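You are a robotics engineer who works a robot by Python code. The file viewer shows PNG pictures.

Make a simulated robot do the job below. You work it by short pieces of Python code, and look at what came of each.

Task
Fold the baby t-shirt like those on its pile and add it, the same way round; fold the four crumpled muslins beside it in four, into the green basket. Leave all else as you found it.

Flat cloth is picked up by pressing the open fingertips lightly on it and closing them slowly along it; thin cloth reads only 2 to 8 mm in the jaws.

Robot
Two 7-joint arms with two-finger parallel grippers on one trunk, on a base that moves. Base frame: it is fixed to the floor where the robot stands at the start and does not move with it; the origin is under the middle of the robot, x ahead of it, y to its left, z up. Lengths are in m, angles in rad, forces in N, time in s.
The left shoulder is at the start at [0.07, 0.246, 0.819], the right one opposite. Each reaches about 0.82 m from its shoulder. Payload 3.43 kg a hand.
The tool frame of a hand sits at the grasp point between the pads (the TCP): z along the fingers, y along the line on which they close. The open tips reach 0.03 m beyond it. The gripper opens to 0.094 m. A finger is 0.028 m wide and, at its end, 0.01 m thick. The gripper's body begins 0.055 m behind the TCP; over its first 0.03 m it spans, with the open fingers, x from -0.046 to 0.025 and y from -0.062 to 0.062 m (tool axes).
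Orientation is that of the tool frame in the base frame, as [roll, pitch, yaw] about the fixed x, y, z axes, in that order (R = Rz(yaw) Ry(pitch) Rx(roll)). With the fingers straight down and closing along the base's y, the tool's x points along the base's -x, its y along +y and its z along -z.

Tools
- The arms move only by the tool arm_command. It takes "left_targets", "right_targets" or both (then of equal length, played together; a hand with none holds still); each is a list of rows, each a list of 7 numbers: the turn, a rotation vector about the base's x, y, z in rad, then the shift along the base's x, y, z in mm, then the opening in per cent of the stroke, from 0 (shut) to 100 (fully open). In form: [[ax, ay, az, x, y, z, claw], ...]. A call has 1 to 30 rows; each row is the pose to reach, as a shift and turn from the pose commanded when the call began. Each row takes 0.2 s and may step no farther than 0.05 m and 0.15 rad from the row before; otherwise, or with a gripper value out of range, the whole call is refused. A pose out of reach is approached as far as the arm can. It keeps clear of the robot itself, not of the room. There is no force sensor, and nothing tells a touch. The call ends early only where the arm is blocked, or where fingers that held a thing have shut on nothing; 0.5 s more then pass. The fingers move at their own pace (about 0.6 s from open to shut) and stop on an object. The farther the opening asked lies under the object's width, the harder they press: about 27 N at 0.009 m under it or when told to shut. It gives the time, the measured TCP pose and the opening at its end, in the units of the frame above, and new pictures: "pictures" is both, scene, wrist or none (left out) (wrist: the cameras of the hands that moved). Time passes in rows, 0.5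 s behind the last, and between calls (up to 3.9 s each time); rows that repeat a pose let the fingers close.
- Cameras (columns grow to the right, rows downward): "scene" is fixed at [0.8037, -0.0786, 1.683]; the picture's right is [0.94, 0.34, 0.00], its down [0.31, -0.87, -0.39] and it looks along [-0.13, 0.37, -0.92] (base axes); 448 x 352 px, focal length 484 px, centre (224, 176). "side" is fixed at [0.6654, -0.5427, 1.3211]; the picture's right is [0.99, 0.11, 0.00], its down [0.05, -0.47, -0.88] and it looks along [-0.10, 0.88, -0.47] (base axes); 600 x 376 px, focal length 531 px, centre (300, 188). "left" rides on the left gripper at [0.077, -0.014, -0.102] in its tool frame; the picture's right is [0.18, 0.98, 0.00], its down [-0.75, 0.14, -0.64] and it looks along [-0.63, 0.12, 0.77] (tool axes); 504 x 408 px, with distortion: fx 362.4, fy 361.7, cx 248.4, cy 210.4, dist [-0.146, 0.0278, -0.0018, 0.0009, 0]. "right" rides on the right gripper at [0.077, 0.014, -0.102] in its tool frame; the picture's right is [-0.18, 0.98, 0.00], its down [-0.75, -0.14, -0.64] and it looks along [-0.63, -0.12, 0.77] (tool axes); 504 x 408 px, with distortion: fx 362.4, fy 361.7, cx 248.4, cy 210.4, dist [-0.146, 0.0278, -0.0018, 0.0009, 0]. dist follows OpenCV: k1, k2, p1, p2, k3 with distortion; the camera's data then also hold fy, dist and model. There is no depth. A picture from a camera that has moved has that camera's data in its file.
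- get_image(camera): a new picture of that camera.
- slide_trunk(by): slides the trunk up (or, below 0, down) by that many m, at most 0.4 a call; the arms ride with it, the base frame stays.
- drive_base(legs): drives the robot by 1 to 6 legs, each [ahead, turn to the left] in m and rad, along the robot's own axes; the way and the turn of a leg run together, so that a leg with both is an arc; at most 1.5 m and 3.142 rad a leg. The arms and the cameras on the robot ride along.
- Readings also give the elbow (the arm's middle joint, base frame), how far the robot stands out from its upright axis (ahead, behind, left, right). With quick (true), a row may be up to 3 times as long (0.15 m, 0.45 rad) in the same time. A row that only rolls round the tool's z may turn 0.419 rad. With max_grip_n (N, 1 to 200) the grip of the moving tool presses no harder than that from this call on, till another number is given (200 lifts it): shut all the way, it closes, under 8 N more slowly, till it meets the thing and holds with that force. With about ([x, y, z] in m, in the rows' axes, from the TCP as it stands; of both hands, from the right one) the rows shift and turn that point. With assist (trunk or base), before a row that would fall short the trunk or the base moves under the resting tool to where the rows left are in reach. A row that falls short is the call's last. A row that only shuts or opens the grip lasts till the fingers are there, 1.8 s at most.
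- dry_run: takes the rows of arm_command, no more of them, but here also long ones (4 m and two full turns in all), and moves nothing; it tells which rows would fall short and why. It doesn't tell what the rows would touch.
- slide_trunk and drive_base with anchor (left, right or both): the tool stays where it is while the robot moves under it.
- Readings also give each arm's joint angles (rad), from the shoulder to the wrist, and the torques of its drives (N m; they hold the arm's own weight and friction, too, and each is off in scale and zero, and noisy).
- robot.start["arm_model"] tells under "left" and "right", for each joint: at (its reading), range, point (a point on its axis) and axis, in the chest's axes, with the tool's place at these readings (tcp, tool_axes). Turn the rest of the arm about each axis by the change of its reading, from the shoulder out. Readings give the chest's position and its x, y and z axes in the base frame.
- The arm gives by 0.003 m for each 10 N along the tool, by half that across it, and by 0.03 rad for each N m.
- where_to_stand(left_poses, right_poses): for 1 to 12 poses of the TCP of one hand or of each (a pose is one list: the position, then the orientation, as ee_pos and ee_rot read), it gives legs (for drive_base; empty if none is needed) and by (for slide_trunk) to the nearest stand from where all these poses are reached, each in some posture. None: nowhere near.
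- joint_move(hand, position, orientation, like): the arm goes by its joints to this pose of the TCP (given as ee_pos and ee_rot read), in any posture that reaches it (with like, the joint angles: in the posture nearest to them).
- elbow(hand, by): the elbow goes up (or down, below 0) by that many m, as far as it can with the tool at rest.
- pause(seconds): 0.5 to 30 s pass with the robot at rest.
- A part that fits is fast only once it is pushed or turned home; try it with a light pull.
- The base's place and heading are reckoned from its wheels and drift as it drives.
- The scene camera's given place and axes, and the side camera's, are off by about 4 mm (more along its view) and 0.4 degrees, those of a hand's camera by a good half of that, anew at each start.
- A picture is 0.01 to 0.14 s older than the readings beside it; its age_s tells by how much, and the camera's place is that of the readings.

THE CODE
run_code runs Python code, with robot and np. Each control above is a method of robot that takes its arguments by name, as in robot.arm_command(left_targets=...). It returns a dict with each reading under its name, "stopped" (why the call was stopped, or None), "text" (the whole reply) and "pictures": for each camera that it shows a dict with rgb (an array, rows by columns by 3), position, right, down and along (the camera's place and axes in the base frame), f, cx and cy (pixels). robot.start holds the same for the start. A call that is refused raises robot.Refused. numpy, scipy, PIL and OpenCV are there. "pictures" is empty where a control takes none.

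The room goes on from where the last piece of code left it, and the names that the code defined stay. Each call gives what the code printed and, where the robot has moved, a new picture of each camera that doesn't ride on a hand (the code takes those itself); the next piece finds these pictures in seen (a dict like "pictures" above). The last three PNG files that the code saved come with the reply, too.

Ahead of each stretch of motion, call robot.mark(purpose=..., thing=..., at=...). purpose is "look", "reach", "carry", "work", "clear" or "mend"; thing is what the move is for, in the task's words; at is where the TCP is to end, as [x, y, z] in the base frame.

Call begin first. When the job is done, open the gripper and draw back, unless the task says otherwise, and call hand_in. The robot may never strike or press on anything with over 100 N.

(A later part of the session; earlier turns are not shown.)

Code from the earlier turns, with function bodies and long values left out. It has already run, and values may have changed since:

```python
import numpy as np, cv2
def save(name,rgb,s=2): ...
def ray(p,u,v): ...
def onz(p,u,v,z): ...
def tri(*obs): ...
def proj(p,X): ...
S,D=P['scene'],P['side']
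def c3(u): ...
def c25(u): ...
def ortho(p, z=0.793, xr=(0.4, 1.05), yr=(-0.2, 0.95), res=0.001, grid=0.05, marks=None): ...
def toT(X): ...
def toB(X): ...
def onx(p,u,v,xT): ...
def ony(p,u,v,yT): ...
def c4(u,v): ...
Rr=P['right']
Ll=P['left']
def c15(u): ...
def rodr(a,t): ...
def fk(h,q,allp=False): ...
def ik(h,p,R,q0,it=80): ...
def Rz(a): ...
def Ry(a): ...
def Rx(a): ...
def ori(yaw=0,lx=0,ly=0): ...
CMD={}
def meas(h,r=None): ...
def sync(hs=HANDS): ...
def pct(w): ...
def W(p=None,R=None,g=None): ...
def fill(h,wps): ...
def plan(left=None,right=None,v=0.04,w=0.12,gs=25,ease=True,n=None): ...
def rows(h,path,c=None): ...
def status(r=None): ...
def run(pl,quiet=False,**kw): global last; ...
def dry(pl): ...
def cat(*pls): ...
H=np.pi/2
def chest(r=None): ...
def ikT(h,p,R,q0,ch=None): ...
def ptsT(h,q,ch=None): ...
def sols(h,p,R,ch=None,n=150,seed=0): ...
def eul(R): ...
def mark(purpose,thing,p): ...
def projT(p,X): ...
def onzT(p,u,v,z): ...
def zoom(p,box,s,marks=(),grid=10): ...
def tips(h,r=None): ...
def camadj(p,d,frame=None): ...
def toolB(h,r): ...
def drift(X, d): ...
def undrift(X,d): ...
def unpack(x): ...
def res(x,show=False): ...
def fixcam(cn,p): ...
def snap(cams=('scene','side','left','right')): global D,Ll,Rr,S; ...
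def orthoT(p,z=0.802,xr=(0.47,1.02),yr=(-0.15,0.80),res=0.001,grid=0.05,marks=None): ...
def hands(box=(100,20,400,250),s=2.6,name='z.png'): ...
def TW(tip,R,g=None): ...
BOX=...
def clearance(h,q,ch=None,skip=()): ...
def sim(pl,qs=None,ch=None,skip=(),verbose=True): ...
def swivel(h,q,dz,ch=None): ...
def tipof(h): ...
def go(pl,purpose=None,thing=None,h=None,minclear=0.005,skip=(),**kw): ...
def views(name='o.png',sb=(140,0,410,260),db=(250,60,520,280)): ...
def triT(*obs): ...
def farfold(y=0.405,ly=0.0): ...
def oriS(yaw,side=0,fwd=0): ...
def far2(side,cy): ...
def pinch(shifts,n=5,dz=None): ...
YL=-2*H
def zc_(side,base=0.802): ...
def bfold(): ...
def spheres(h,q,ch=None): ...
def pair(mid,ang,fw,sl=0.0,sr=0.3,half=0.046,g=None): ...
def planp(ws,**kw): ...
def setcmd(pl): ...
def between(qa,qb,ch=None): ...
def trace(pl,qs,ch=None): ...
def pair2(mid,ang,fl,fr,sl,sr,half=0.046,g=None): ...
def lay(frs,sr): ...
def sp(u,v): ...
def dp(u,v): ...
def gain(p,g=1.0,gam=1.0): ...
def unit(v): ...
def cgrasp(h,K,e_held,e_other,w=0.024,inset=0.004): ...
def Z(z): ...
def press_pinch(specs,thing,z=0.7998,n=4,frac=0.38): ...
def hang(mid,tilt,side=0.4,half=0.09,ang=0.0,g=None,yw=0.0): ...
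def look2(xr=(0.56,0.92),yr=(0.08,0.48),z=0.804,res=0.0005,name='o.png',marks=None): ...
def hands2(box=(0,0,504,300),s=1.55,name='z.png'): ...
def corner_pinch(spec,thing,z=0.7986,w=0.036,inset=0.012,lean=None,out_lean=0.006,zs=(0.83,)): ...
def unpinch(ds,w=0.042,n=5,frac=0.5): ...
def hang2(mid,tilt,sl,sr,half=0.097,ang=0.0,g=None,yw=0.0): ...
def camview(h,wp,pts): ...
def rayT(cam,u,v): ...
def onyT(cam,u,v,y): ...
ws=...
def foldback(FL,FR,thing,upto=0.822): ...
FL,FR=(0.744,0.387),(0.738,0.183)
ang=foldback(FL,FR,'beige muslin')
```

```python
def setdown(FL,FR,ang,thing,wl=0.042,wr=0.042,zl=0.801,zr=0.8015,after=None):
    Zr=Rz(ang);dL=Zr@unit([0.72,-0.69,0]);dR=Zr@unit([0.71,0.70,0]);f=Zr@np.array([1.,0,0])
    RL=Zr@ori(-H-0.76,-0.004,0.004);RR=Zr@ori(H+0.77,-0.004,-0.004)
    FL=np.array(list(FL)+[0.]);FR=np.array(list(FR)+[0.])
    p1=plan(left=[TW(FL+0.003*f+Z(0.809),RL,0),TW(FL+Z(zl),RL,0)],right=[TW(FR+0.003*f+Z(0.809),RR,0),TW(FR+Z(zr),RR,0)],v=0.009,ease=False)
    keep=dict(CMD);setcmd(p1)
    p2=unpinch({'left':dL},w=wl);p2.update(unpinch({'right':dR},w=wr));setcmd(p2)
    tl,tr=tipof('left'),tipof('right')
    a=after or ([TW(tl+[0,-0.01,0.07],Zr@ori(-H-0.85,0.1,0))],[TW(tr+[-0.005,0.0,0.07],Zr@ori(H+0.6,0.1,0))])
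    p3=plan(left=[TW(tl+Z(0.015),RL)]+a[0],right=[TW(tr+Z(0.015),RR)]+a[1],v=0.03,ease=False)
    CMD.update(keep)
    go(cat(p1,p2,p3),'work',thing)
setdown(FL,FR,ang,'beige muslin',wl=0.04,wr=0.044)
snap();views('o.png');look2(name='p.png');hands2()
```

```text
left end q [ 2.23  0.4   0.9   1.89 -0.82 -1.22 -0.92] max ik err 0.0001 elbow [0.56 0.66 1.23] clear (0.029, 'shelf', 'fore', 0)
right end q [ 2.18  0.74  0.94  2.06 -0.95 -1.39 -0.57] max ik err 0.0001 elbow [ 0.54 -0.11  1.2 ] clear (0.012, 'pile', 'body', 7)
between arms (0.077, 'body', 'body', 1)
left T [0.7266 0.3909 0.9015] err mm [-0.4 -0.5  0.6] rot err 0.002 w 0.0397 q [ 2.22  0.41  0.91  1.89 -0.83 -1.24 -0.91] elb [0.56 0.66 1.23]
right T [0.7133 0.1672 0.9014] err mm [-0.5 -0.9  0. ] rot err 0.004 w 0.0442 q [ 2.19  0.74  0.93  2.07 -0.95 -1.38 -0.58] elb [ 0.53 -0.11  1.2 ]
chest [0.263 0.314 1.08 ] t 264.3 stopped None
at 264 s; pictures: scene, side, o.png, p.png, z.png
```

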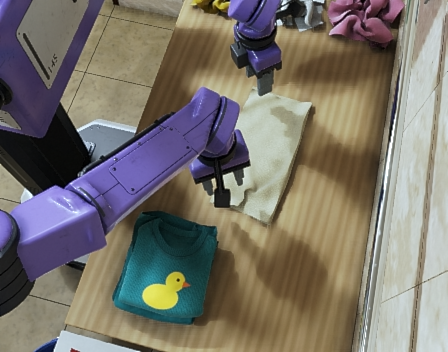

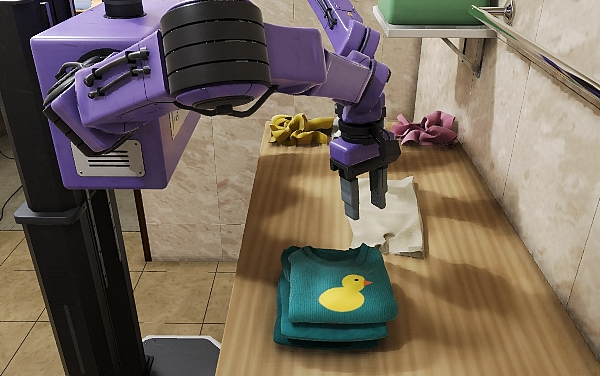

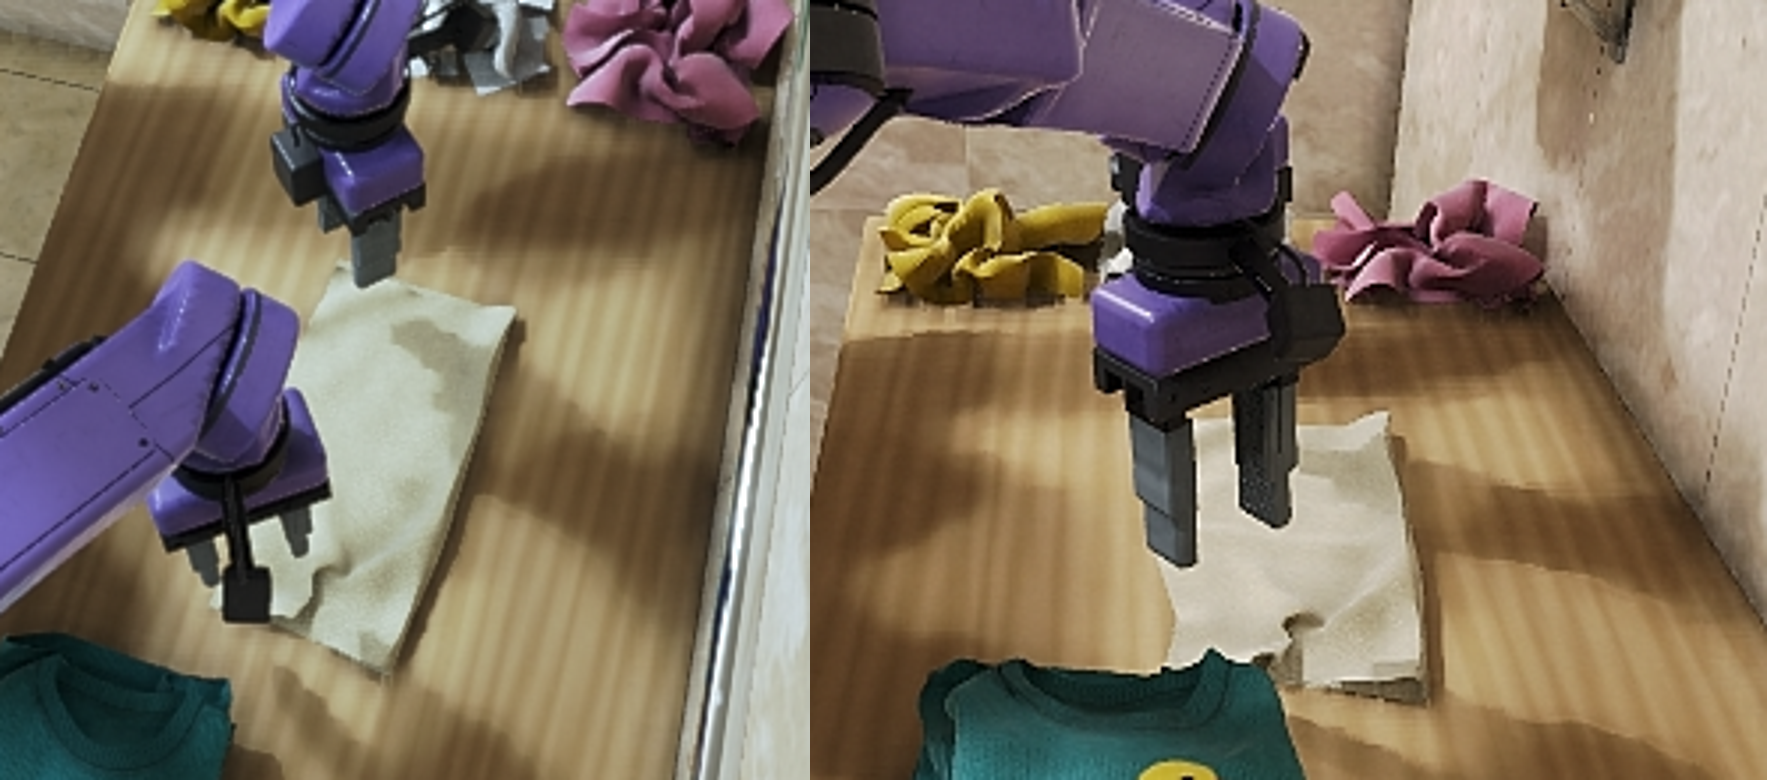

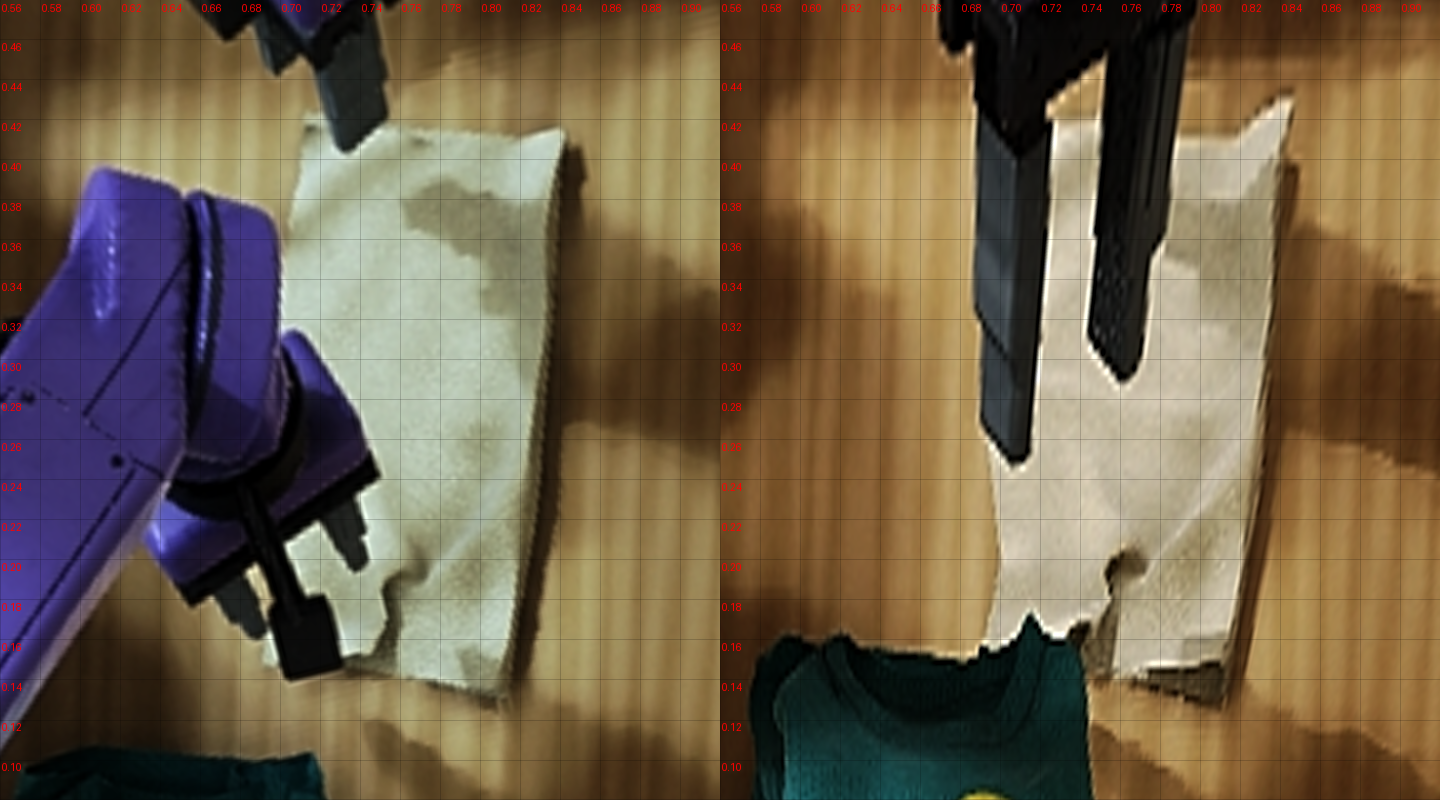

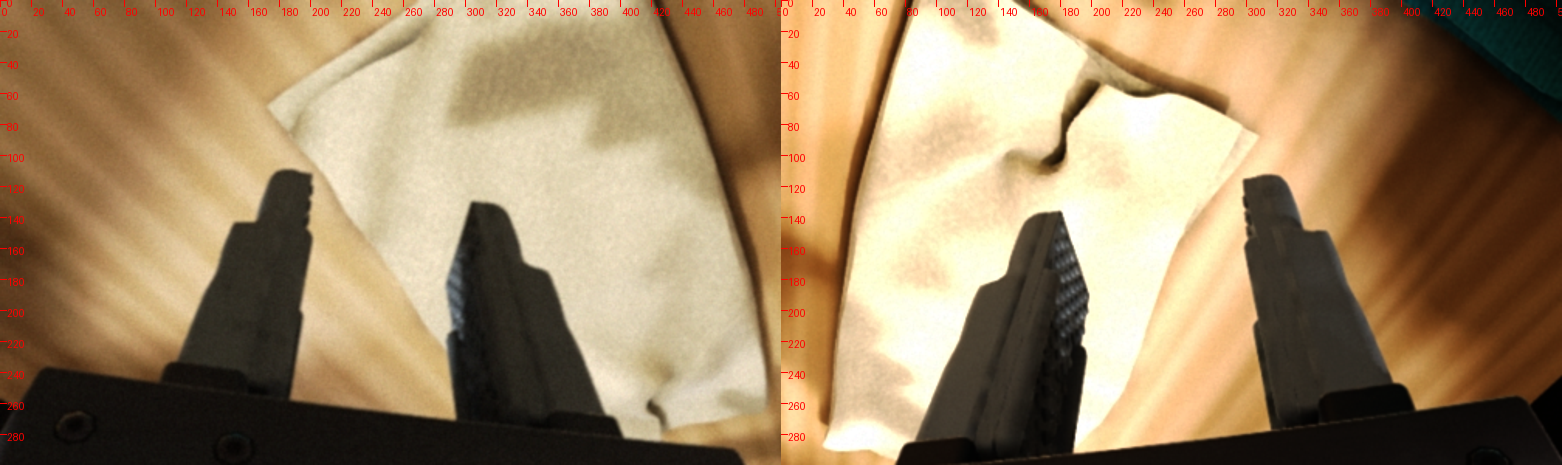

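```python
a=orthoT(gain(Ll,1.0,2.2),0.803,(0.66,0.87),(0.12,0.44),0.0004,0.02)
b=orthoT(gain(Rr,1,4),0.803,(0.66,0.87),(0.12,0.44),0.0004,0.02)
save('o.png',np.hstack([a,b]),1)
```

```text
at 264 s; pictures: o.png
```

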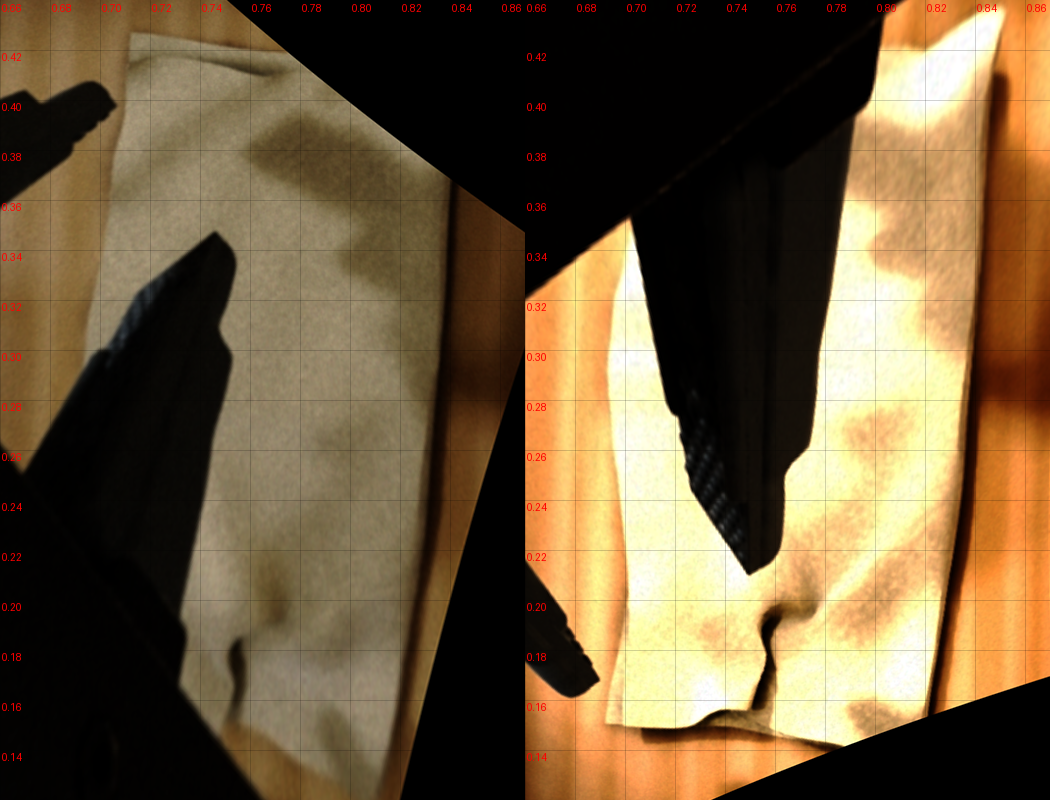

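```python
am=robot.start['arm_model'];print([(j['range']) for j in am['left']['joints']] if 'joints' in am['left'] else am['left'].keys())
def chain(ws,qs,ch,n=6):
    """IK along waypoints, returns worst info"""
    keep=dict(CMD)
    CMD['left']=ws[0][0];CMD['right']=ws[0][1]
    pl=planp(ws[1:],v=0.03);CMD.update(keep)
    return sim(pl,qs=qs,ch=ch)
ang0=-H-0.1
for psi in (0.35,0.5):
  for cz in (1.25,):
    print('psi',psi,'cz',cz)
    ch=(np.array([0.263,0.314,cz]),Rz(psi))
    c0=np.array([0.263,0.314,0]);m0=c0+Rz(psi)@(np.array([0.76,0.33,1.33])-c0)
    ws=[hang2(m0,0.7,0.05,0.35,0.04,ang=psi*0,g=0),hang2((0.87,0.645,1.325),0.85,0.05,0.35,0.04,g=0),hang2((0.955,0.645,1.25),0.95,0.05,0.35,0.04,g=0),hang2((0.90,0.645,1.18),0.6,0.05,0.35,0.04,g=0),hang2((0.838,0.645,1.125),0.3,0.05,0.35,0.04,g=0)]
    qs={'left':np.array([2.7,0.6,0.9,2.1,-0.8,-0.9,-0.1]),'right':np.array([2.4,1.1,1.1,2.1,-0.8,-1.2,-0.1])}
    for h,w_ in zip(('left','right'),ws[0]):
        for _ in range(3): qs[h],e=ikT(h,w_[0],w_[1],qs[h],ch)
    bk=BOX.pop('basket')
    chain(ws,qs,ch);BOX['basket']=bk
```

```text
dict_keys(['at', 'range', 'point', 'axis', 'slides', 'tcp', 'tool_axes'])
psi 0.35 cz 1.25
left end q [ 2.07  0.43  0.98  1.19 -0.66 -1.33 -0.97] max ik err 0.0 elbow [0.44 0.75 1.37] clear (0.071, 'wall', 'body', 11)
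right end q [ 1.97  0.04  1.18  1.11 -0.92 -1.2   0.08] max ik err 0.0 elbow [0.66 0.21 1.35] clear (0.061, 'wall', 'body', 11)
between arms (0.013, 'box', 'box', 0)
psi 0.5 cz 1.25
left end q [ 1.94  0.16  1.1   0.9  -0.62 -1.42 -1.04] max ik err 0.0001 elbow [0.44 0.71 1.34] clear (0.07, 'wall', 'body', 11)
right end q [ 2.06  0.28  1.09  1.35 -0.98 -1.16  0.19] max ik err 0.0 elbow [0.7  0.21 1.37] clear (0.061, 'wall', 'body', 11)
between arms (0.013, 'box', 'box', 0)
at 264 s; pictures: none, as the robot has not moved
```

```python
def midpair(mid,ang,half,zl,zr,g,sl=0.05,sr=0.35):
    a=hang2((mid[0],mid[1],zl),0,sl,sr,half,ang=ang,g=g)[0];b=hang2((mid[0],mid[1],zr),0,sl,sr,half,ang=ang,g=g)[1]
    return a,b
mid=(0.774,0.278);half=0.040;gw=0.044/0.00094
w0=(TW((0.785,0.345,0.872),ori(-2.85,0.05,-0.05),gw),TW((0.712,0.225,0.868),ori(H-0.5,0.25,0.05),gw))
w1=(TW((0.815,0.283,0.85),ori(YL-0.05,-0.03,0),gw),TW((0.724,0.275,0.852),ori(0.15,0.35,0),gw))
pl=planp([w0,w1,midpair(mid,ang0,half,0.812,0.816,gw)],v=0.035,w=0.14)
go(pl,'reach','beige muslin')
snap();hands2()
```

```text
left end q [ 1.73 -0.05  1.13  1.02 -0.68 -1.58 -1.82] max ik err 0.0002 elbow [0.62 0.52 1.11] clear (0.031, 'shelf', 'fore', 9)
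right end q [ 2.35  0.03  0.69  1.97 -1.18 -0.79  1.95] max ik err 0.0 elbow [0.56 0.08 1.27] clear (0.072, 'pile', 'body', 0)
between arms (0.014, 'box', 'box', 17)
left T [0.8146 0.2734 0.8426] err mm [-0.7 -0.5  0.6] rot err 0.002 w 0.0426 q [ 1.73 -0.05  1.13  1.02 -0.68 -1.58 -1.82] elb [0.62 0.52 1.11]
right T [0.7231 0.2822 0.8448] err mm [-0.8 -0.9  0.6] rot err 0.001 w 0.0442 q [ 2.35  0.03  0.69  1.98 -1.18 -0.79  1.96] elb [0.56 0.08 1.27]
chest [0.262 0.314 1.08 ] t 268.4 stopped None
at 268 s; pictures: scene, side, z.png
```

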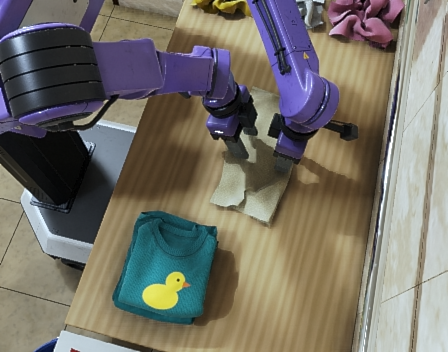

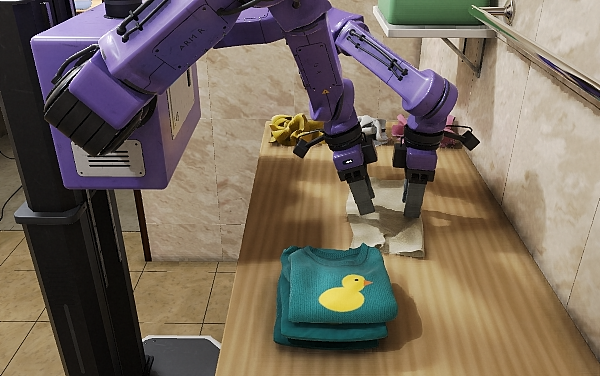

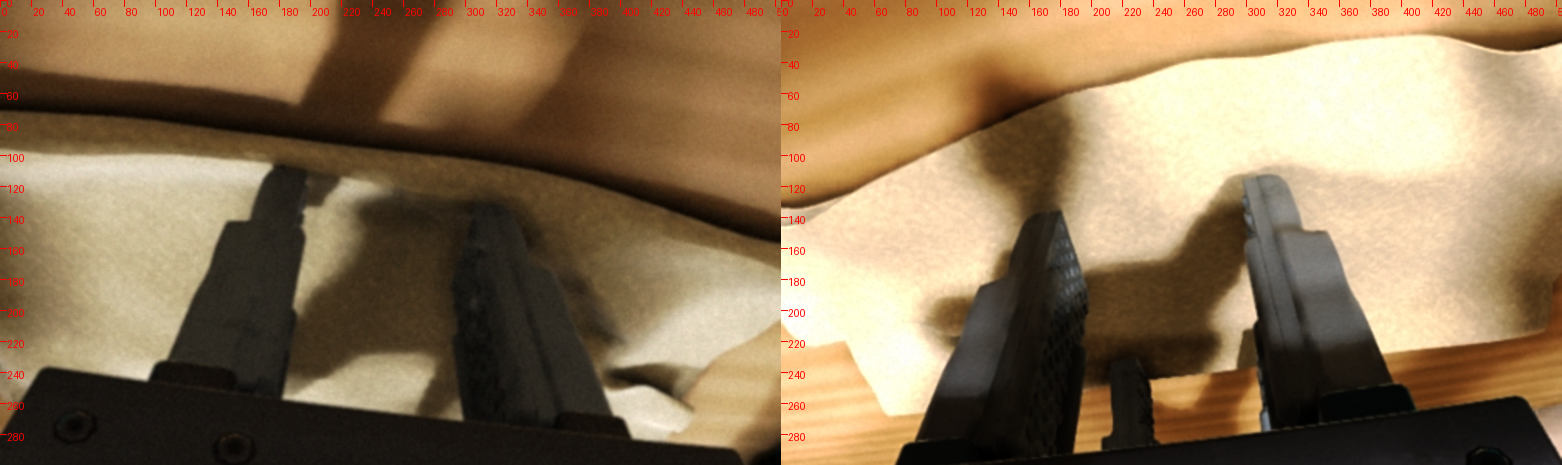

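```python
p2=planp([midpair(mid,ang0,half,0.7988,0.8035,gw)],v=0.006,ease=False);keep=dict(CMD);setcmd(p2)
p3=pinch({'left':(0,0,0),'right':(0,0,0)},n=7);CMD.update(keep)
go(cat(p2,p3),'reach','beige muslin')
snap();hands2();views('o.png')
```

```text
left end q [ 1.71 -0.06  1.12  1.   -0.7  -1.56 -1.84] max ik err 0.0 elbow [0.62 0.52 1.11] clear (0.04, 'shelf', 'fore', 0)
right end q [ 2.32  0.01  0.67  1.96 -1.21 -0.77  1.98] max ik err 0.0 elbow [0.56 0.09 1.26] clear (0.073, 'table', 'body', 2)
between arms (0.014, 'box', 'box', 10)
left T [0.8146 0.2734 0.8316] err mm [-0.7 -0.5  2.8] rot err 0.004 w 0.0019 q [ 1.71 -0.06  1.12  1.   -0.69 -1.56 -1.83] elb [0.62 0.52 1.11]
right T [0.7231 0.2831 0.835 ] err mm [-0.8  0.   3.3] rot err 0.005 w 0.0077 q [ 2.33  0.02  0.68  1.97 -1.22 -0.77  1.98] elb [0.56 0.09 1.26]
chest [0.262 0.315 1.08 ] t 277.3 stopped None
at 277 s; pictures: scene, side, z.png, o.png
```

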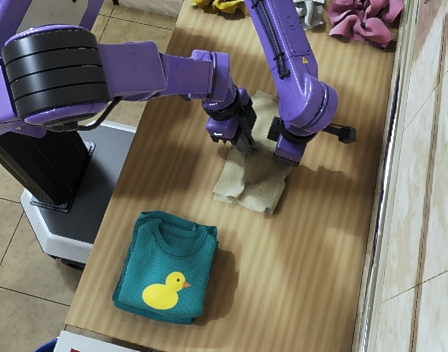

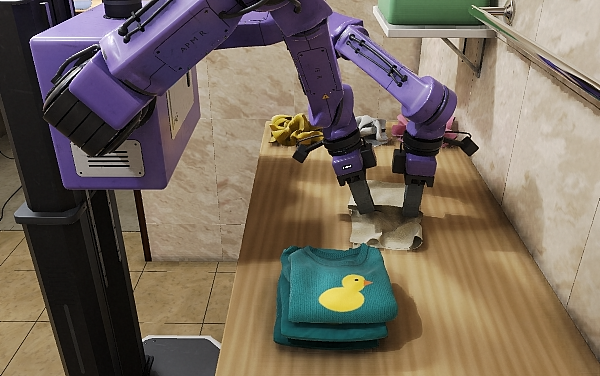

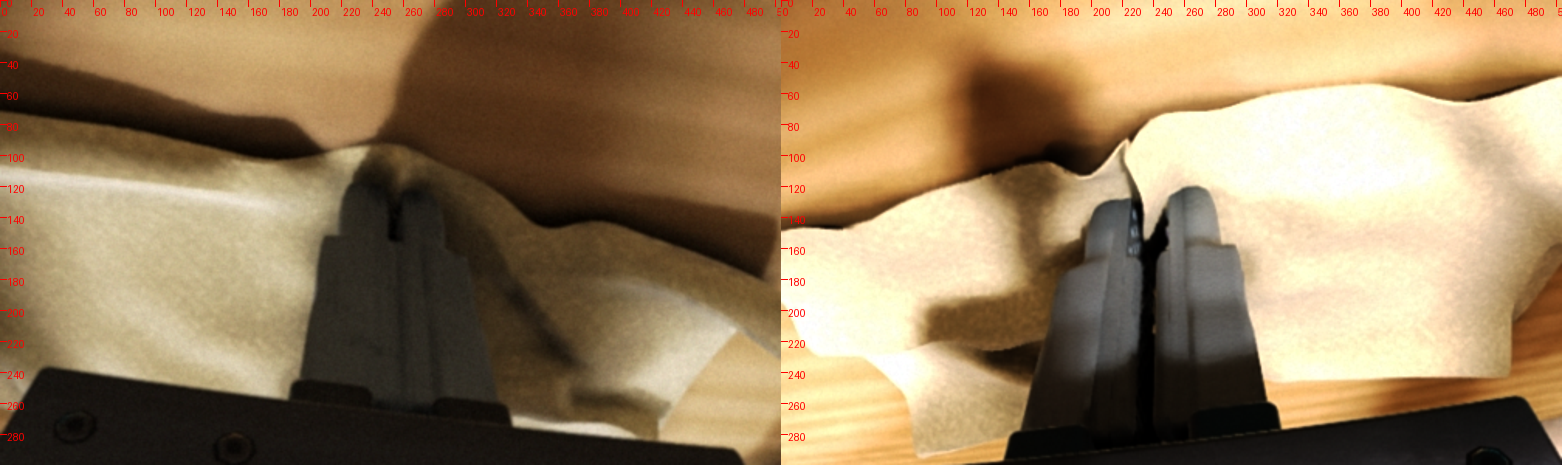

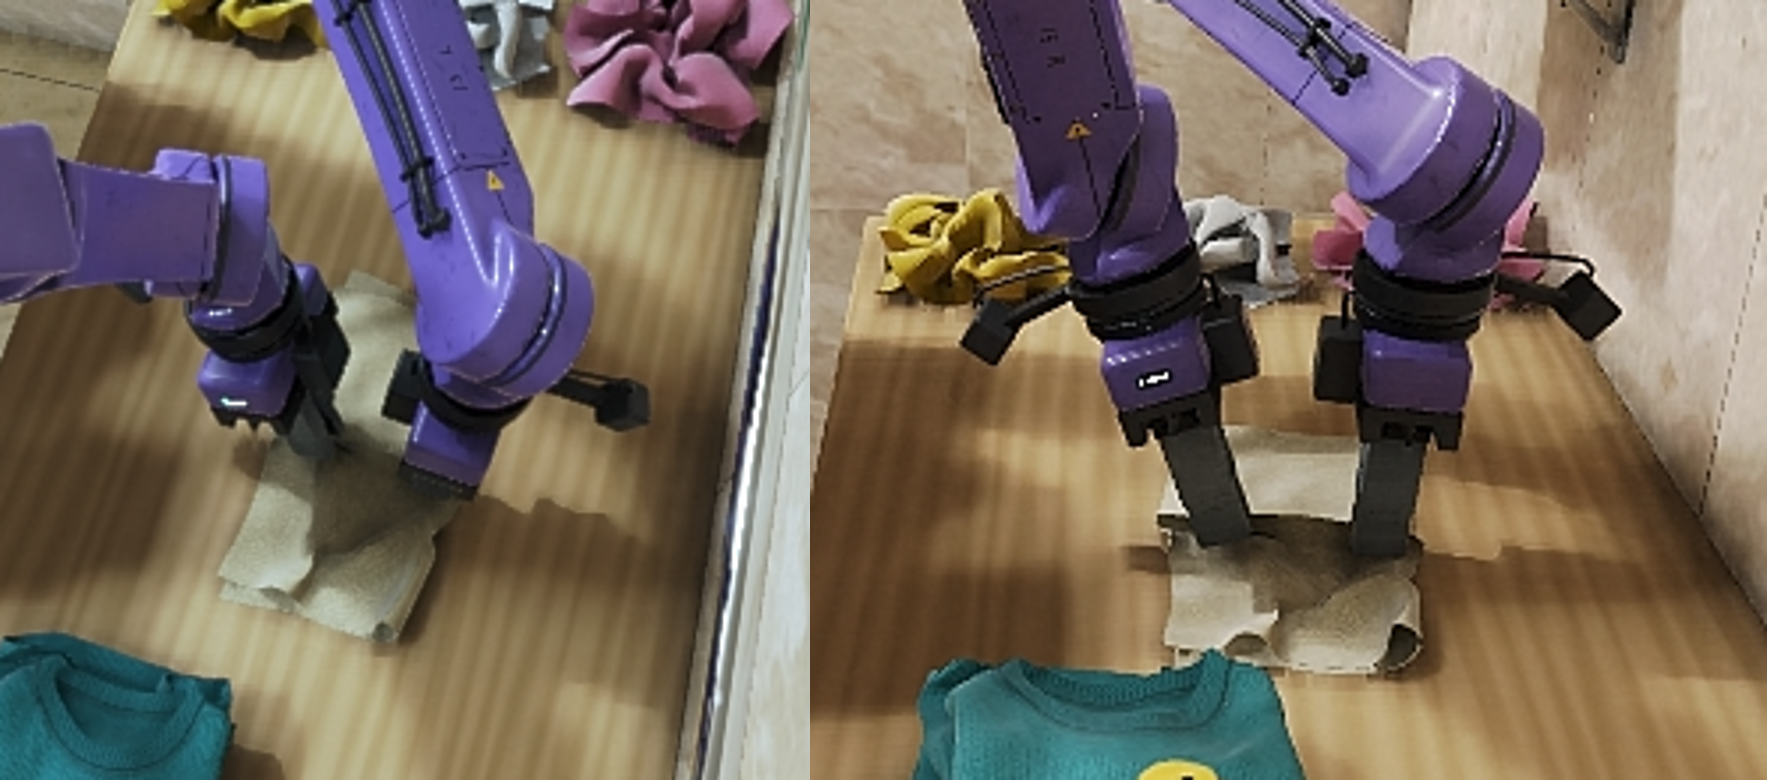

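```python
look2(xr=(0.64,0.88),yr=(0.11,0.45),res=0.0004,name='p.png')
save('z.png',np.hstack([zoom(gain(Rr,1,2.5),(140,50,320,200),5,grid=20),zoom(gain(Ll,1.4,1.2),(170,50,350,200),5,grid=20)]),1)
```

```text
at 277 s; pictures: p.png, z.png
```

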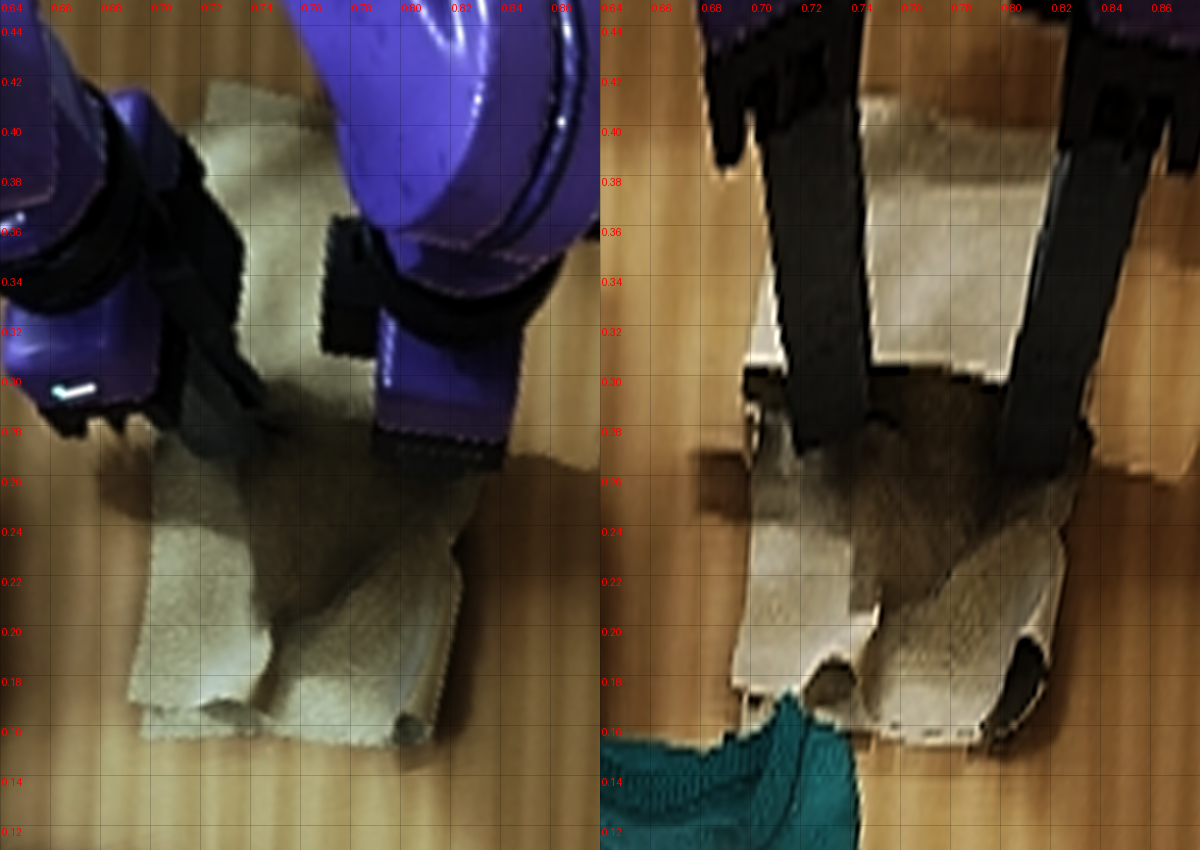

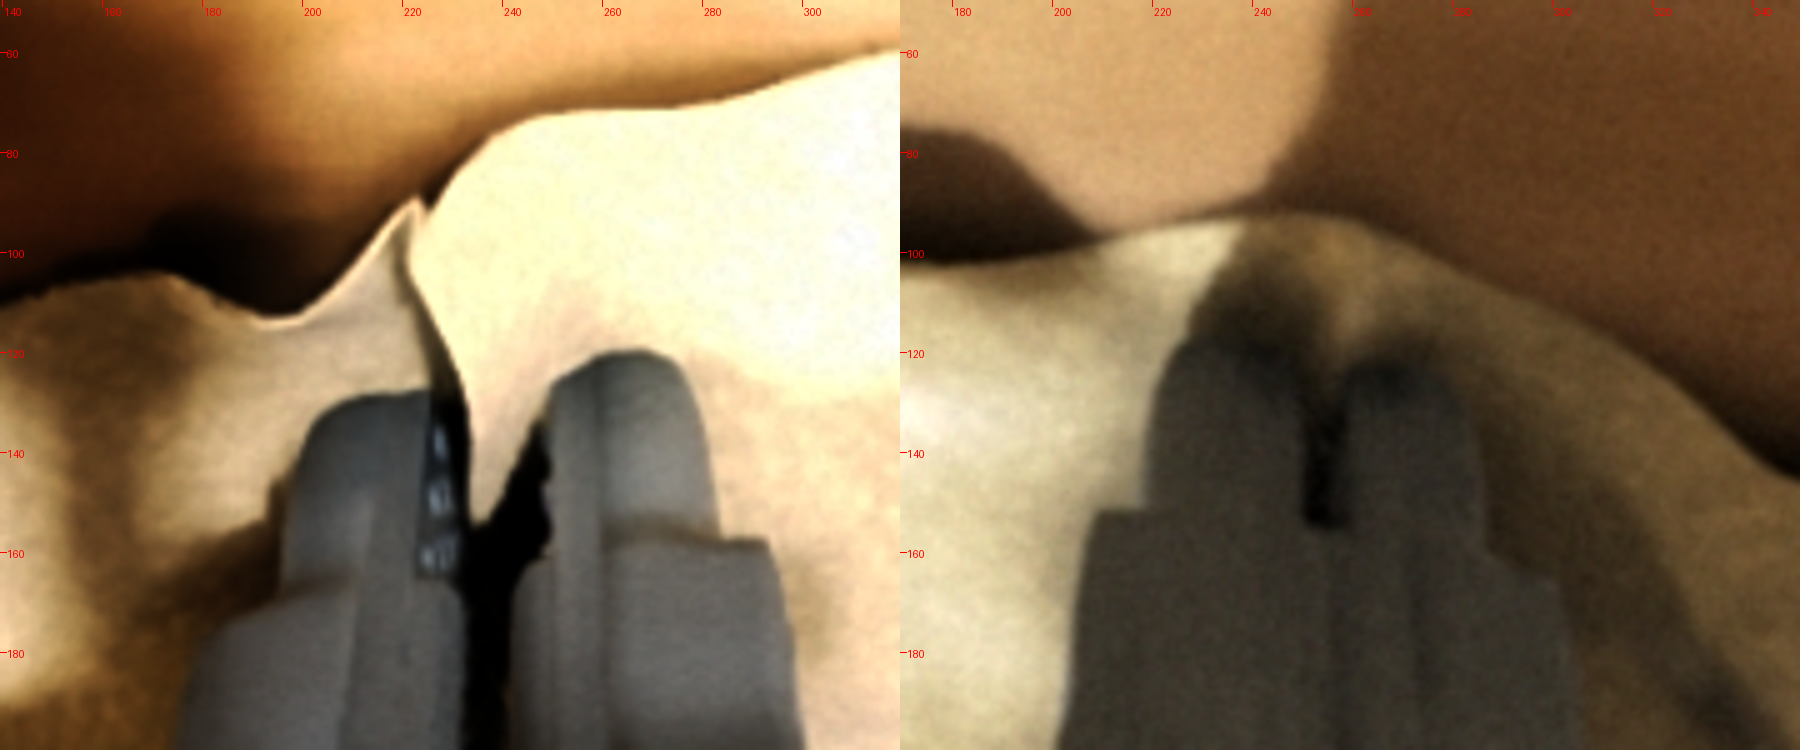

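```python
pl=planp([midpair(mid,ang0,half,0.806,0.810,0),midpair(mid,ang0,half,0.826,0.83,0)],v=[0.005,0.012],ease=False)
go(pl,'work','beige muslin')
snap();hands2();views('o.png')
```

```text
left end q [ 1.76 -0.05  1.14  1.01 -0.65 -1.6  -1.82] max ik err 0.0001 elbow [0.61 0.52 1.12] clear (0.041, 'shelf', 'fore', 0)
right end q [ 2.37  0.06  0.71  1.98 -1.13 -0.83  1.92] max ik err 0.0001 elbow [0.55 0.07 1.27] clear (0.075, 'table', 'body', 0)
between arms (0.014, 'box', 'box', 3)
left T [0.8153 0.2733 0.857 ] err mm [ 0.  -0.5  1. ] rot err 0.006 w 0.0019 q [ 1.76 -0.05  1.13  1.02 -0.64 -1.6  -1.82] elb [0.62 0.52 1.12]
right T [0.7232 0.2821 0.8593] err mm [-0.7 -0.9  1.1] rot err 0.005 w 0.0019 q [ 2.38  0.05  0.71  1.99 -1.14 -0.81  1.93] elb [0.55 0.08 1.27]
chest [0.263 0.314 1.08 ] t 278.7 stopped None
at 279 s; pictures: scene, side, z.png, o.png
```

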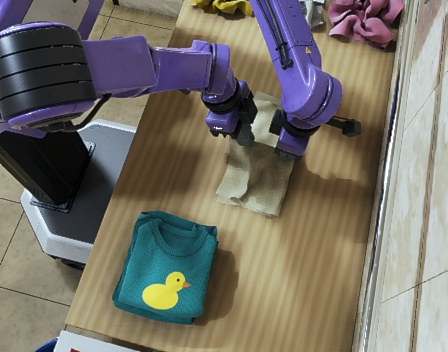

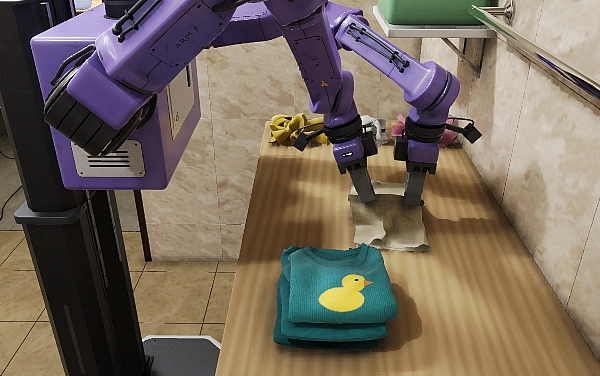

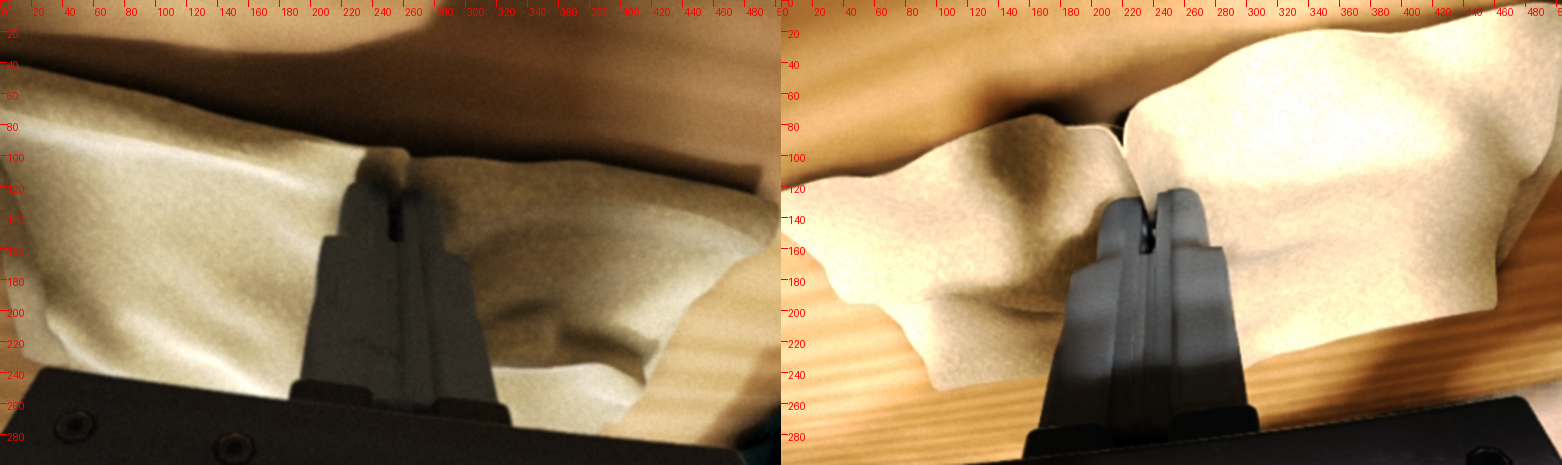

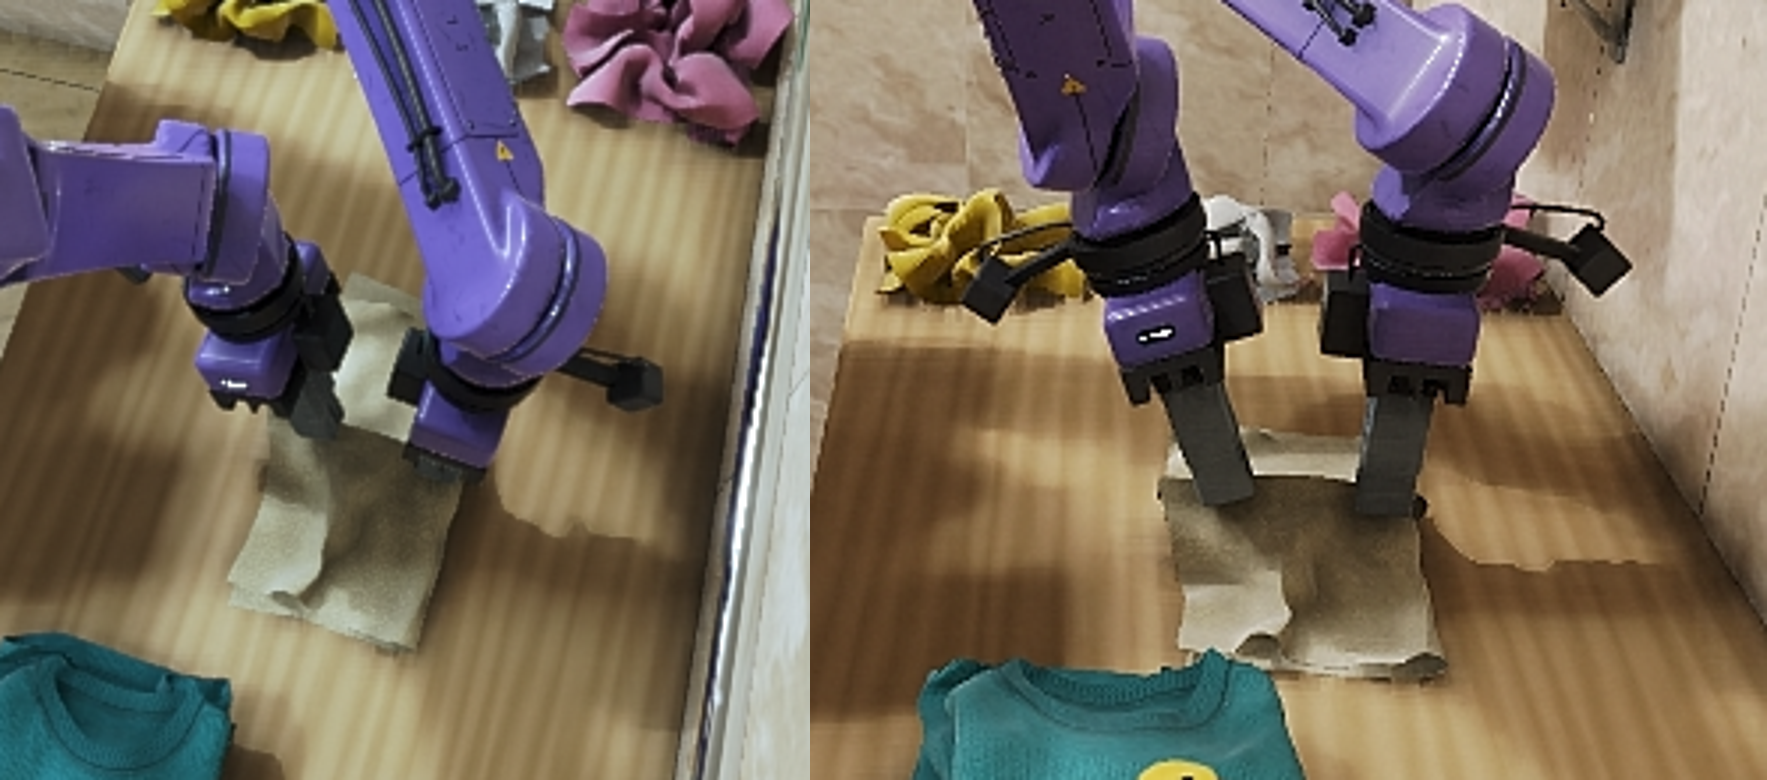

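```python
p1=planp([midpair(mid,ang0,half,0.811,0.815,0),midpair(mid,ang0,half,0.8025,0.8055,0)],v=[0.014,0.008],ease=False)
keep=dict(CMD);setcmd(p1)
gw=0.062/0.00094
pR,RR_,_=CMD['right']
p2={'left':[CMD['left']]*6,'right':[(pR,RR_,gw*i/5) for i in range(6)]};setcmd(p2)
tl=tipof('left');f=Rz(ang0)@np.array([0,1.,0])
cR=np.array([mid[0],mid[1],0])-0.051*f
RLn=Rz(ang0)@ori(-H,0,-0.2);RRn=Rz(ang0)@ori(H,0,0.0);RRm=Rz(ang0)@ori(H,0,0.28)
p3=plan(left=[TW(tl+Z(0.001),Rz(ang0)@ori(-H,0,-0.1),0),TW(tl+Z(0.003),RLn,0)],right=[TW(tipof('right')-0.002*f+Z(0.008),RRm,gw),TW(cR+Z(0.811),RRn,gw)],v=0.01,w=0.1,ease=False)
CMD.update(keep)
go(cat(p1,p2,p3),'mend','beige muslin',h='right')
snap();hands2();views('o.png')
```

```text
left end q [ 1.64 -0.17  1.15  0.72 -0.5  -1.81 -1.88] max ik err 0.0002 elbow [0.61 0.49 1.09] clear (0.041, 'shelf', 'fore', 0)
right end q [ 2.15  0.19  0.8   1.76 -0.71 -1.08  1.55] max ik err 0.0001 elbow [0.59 0.04 1.22] clear (0.075, 'table', 'body', 2)
between arms (-0.016, 'fore', 'wrist', 12)
left T [0.8193 0.273  0.8357] err mm [-0.4 -0.4  0.8] rot err 0.003 w 0.0019 q [ 1.64 -0.17  1.14  0.72 -0.49 -1.8  -1.88] elb [0.61 0.49 1.09]
right T [0.7221 0.2832 0.842 ] err mm [-1.1  0.2  1. ] rot err 0.006 w 0.0621 q [ 2.14  0.2   0.81  1.76 -0.72 -1.09  1.56] elb [0.59 0.04 1.22]
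chest [0.263 0.315 1.08 ] t 282.1 stopped None
at 282 s; pictures: scene, side, z.png, o.png
```

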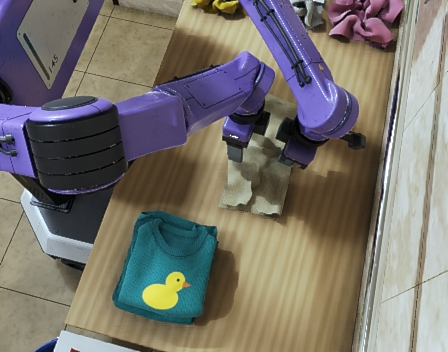

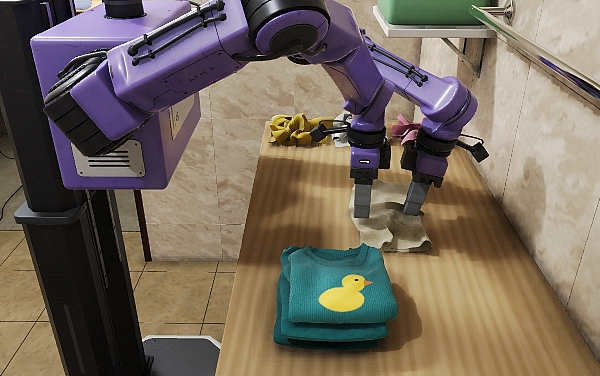

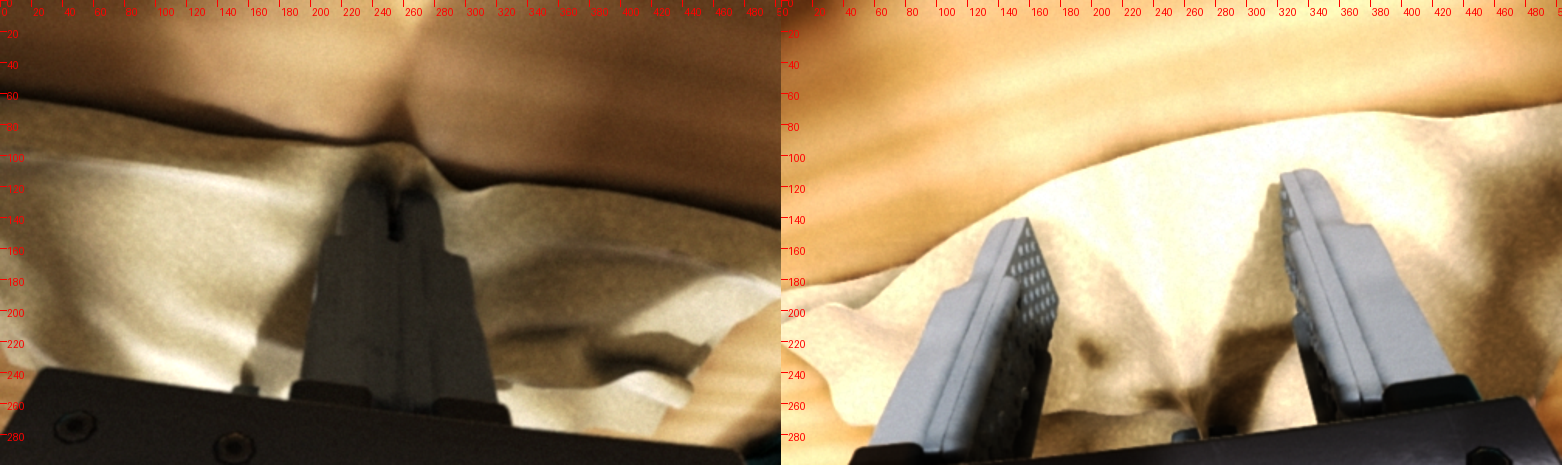

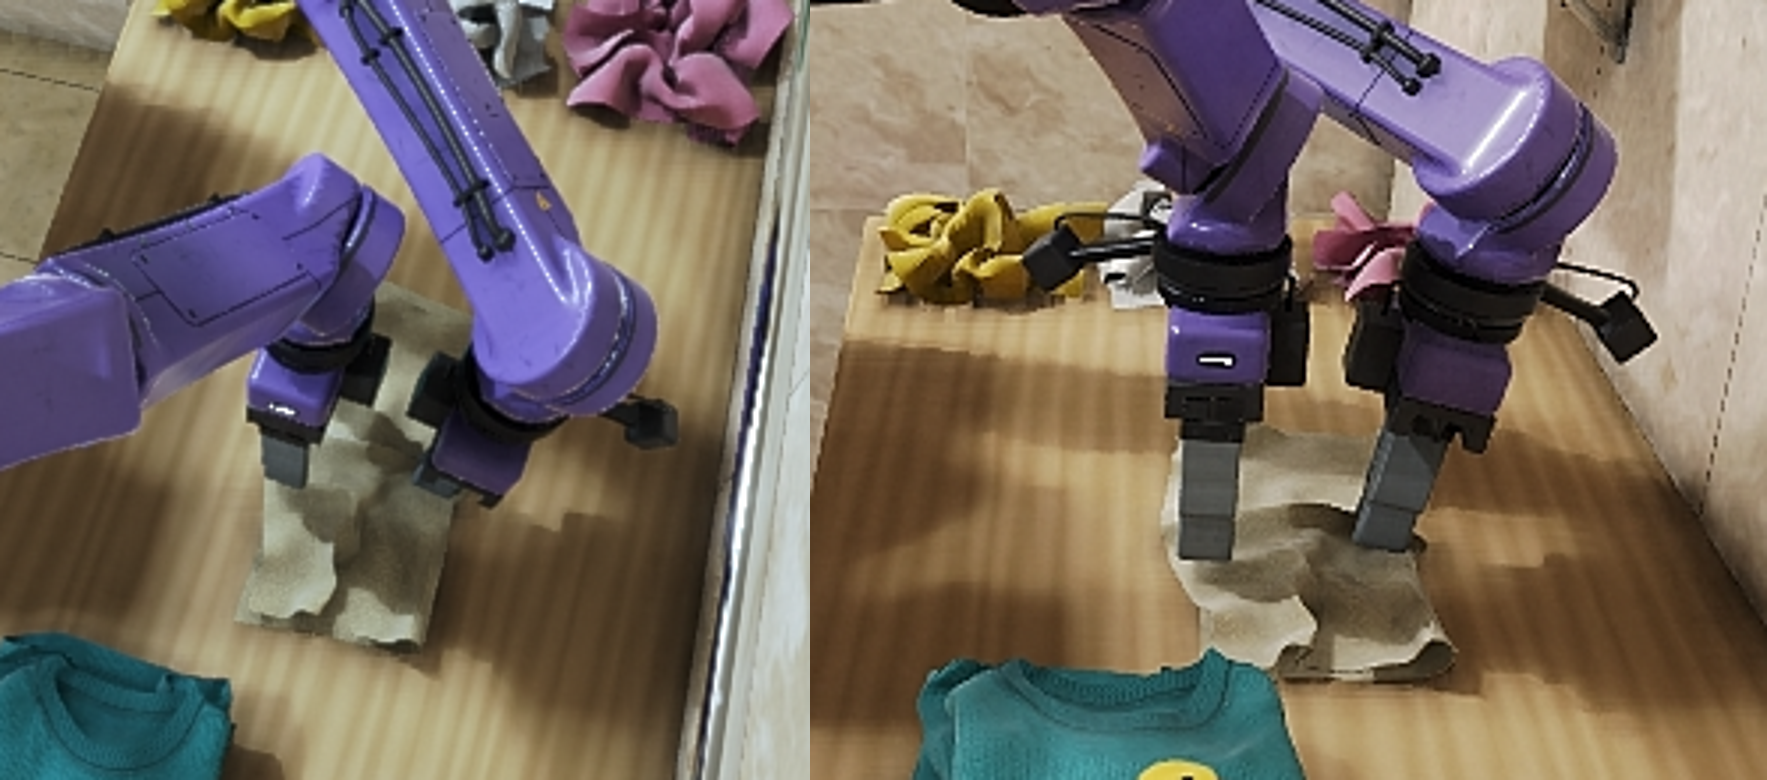

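```python
p2=plan(right=[TW(cR+Z(0.7992),RRn,gw)],v=0.006,ease=False);keep=dict(CMD);setcmd(p2)
p3=pinch({'right':(0,0,0)},n=9);CMD.update(keep)
go(cat(p2,p3),'reach','beige muslin')
snap();hands2();look2(xr=(0.64,0.88),yr=(0.11,0.45),res=0.0004,name='p.png')
```

```text
right end q [ 2.11  0.18  0.8   1.75 -0.74 -1.07  1.56] max ik err 0.0001 elbow [0.59 0.04 1.21] clear (0.082, 'table', 'body', 1)
left T [0.8186 0.2729 0.8362] err mm [-1.1 -0.5  1.3] rot err 0.003 w 0.0019 q [ 1.64 -0.17  1.14  0.72 -0.49 -1.8  -1.88] elb [0.61 0.49 1.09]
right T [0.7224 0.2831 0.8324] err mm [-0.8  0.   3.2] rot err 0.005 w 0.0032 q [ 2.13  0.18  0.8   1.76 -0.74 -1.06  1.56] elb [0.59 0.04 1.22]
chest [0.262 0.314 1.08 ] t 290.6 stopped None
at 291 s; pictures: scene, side, z.png, p.png
```

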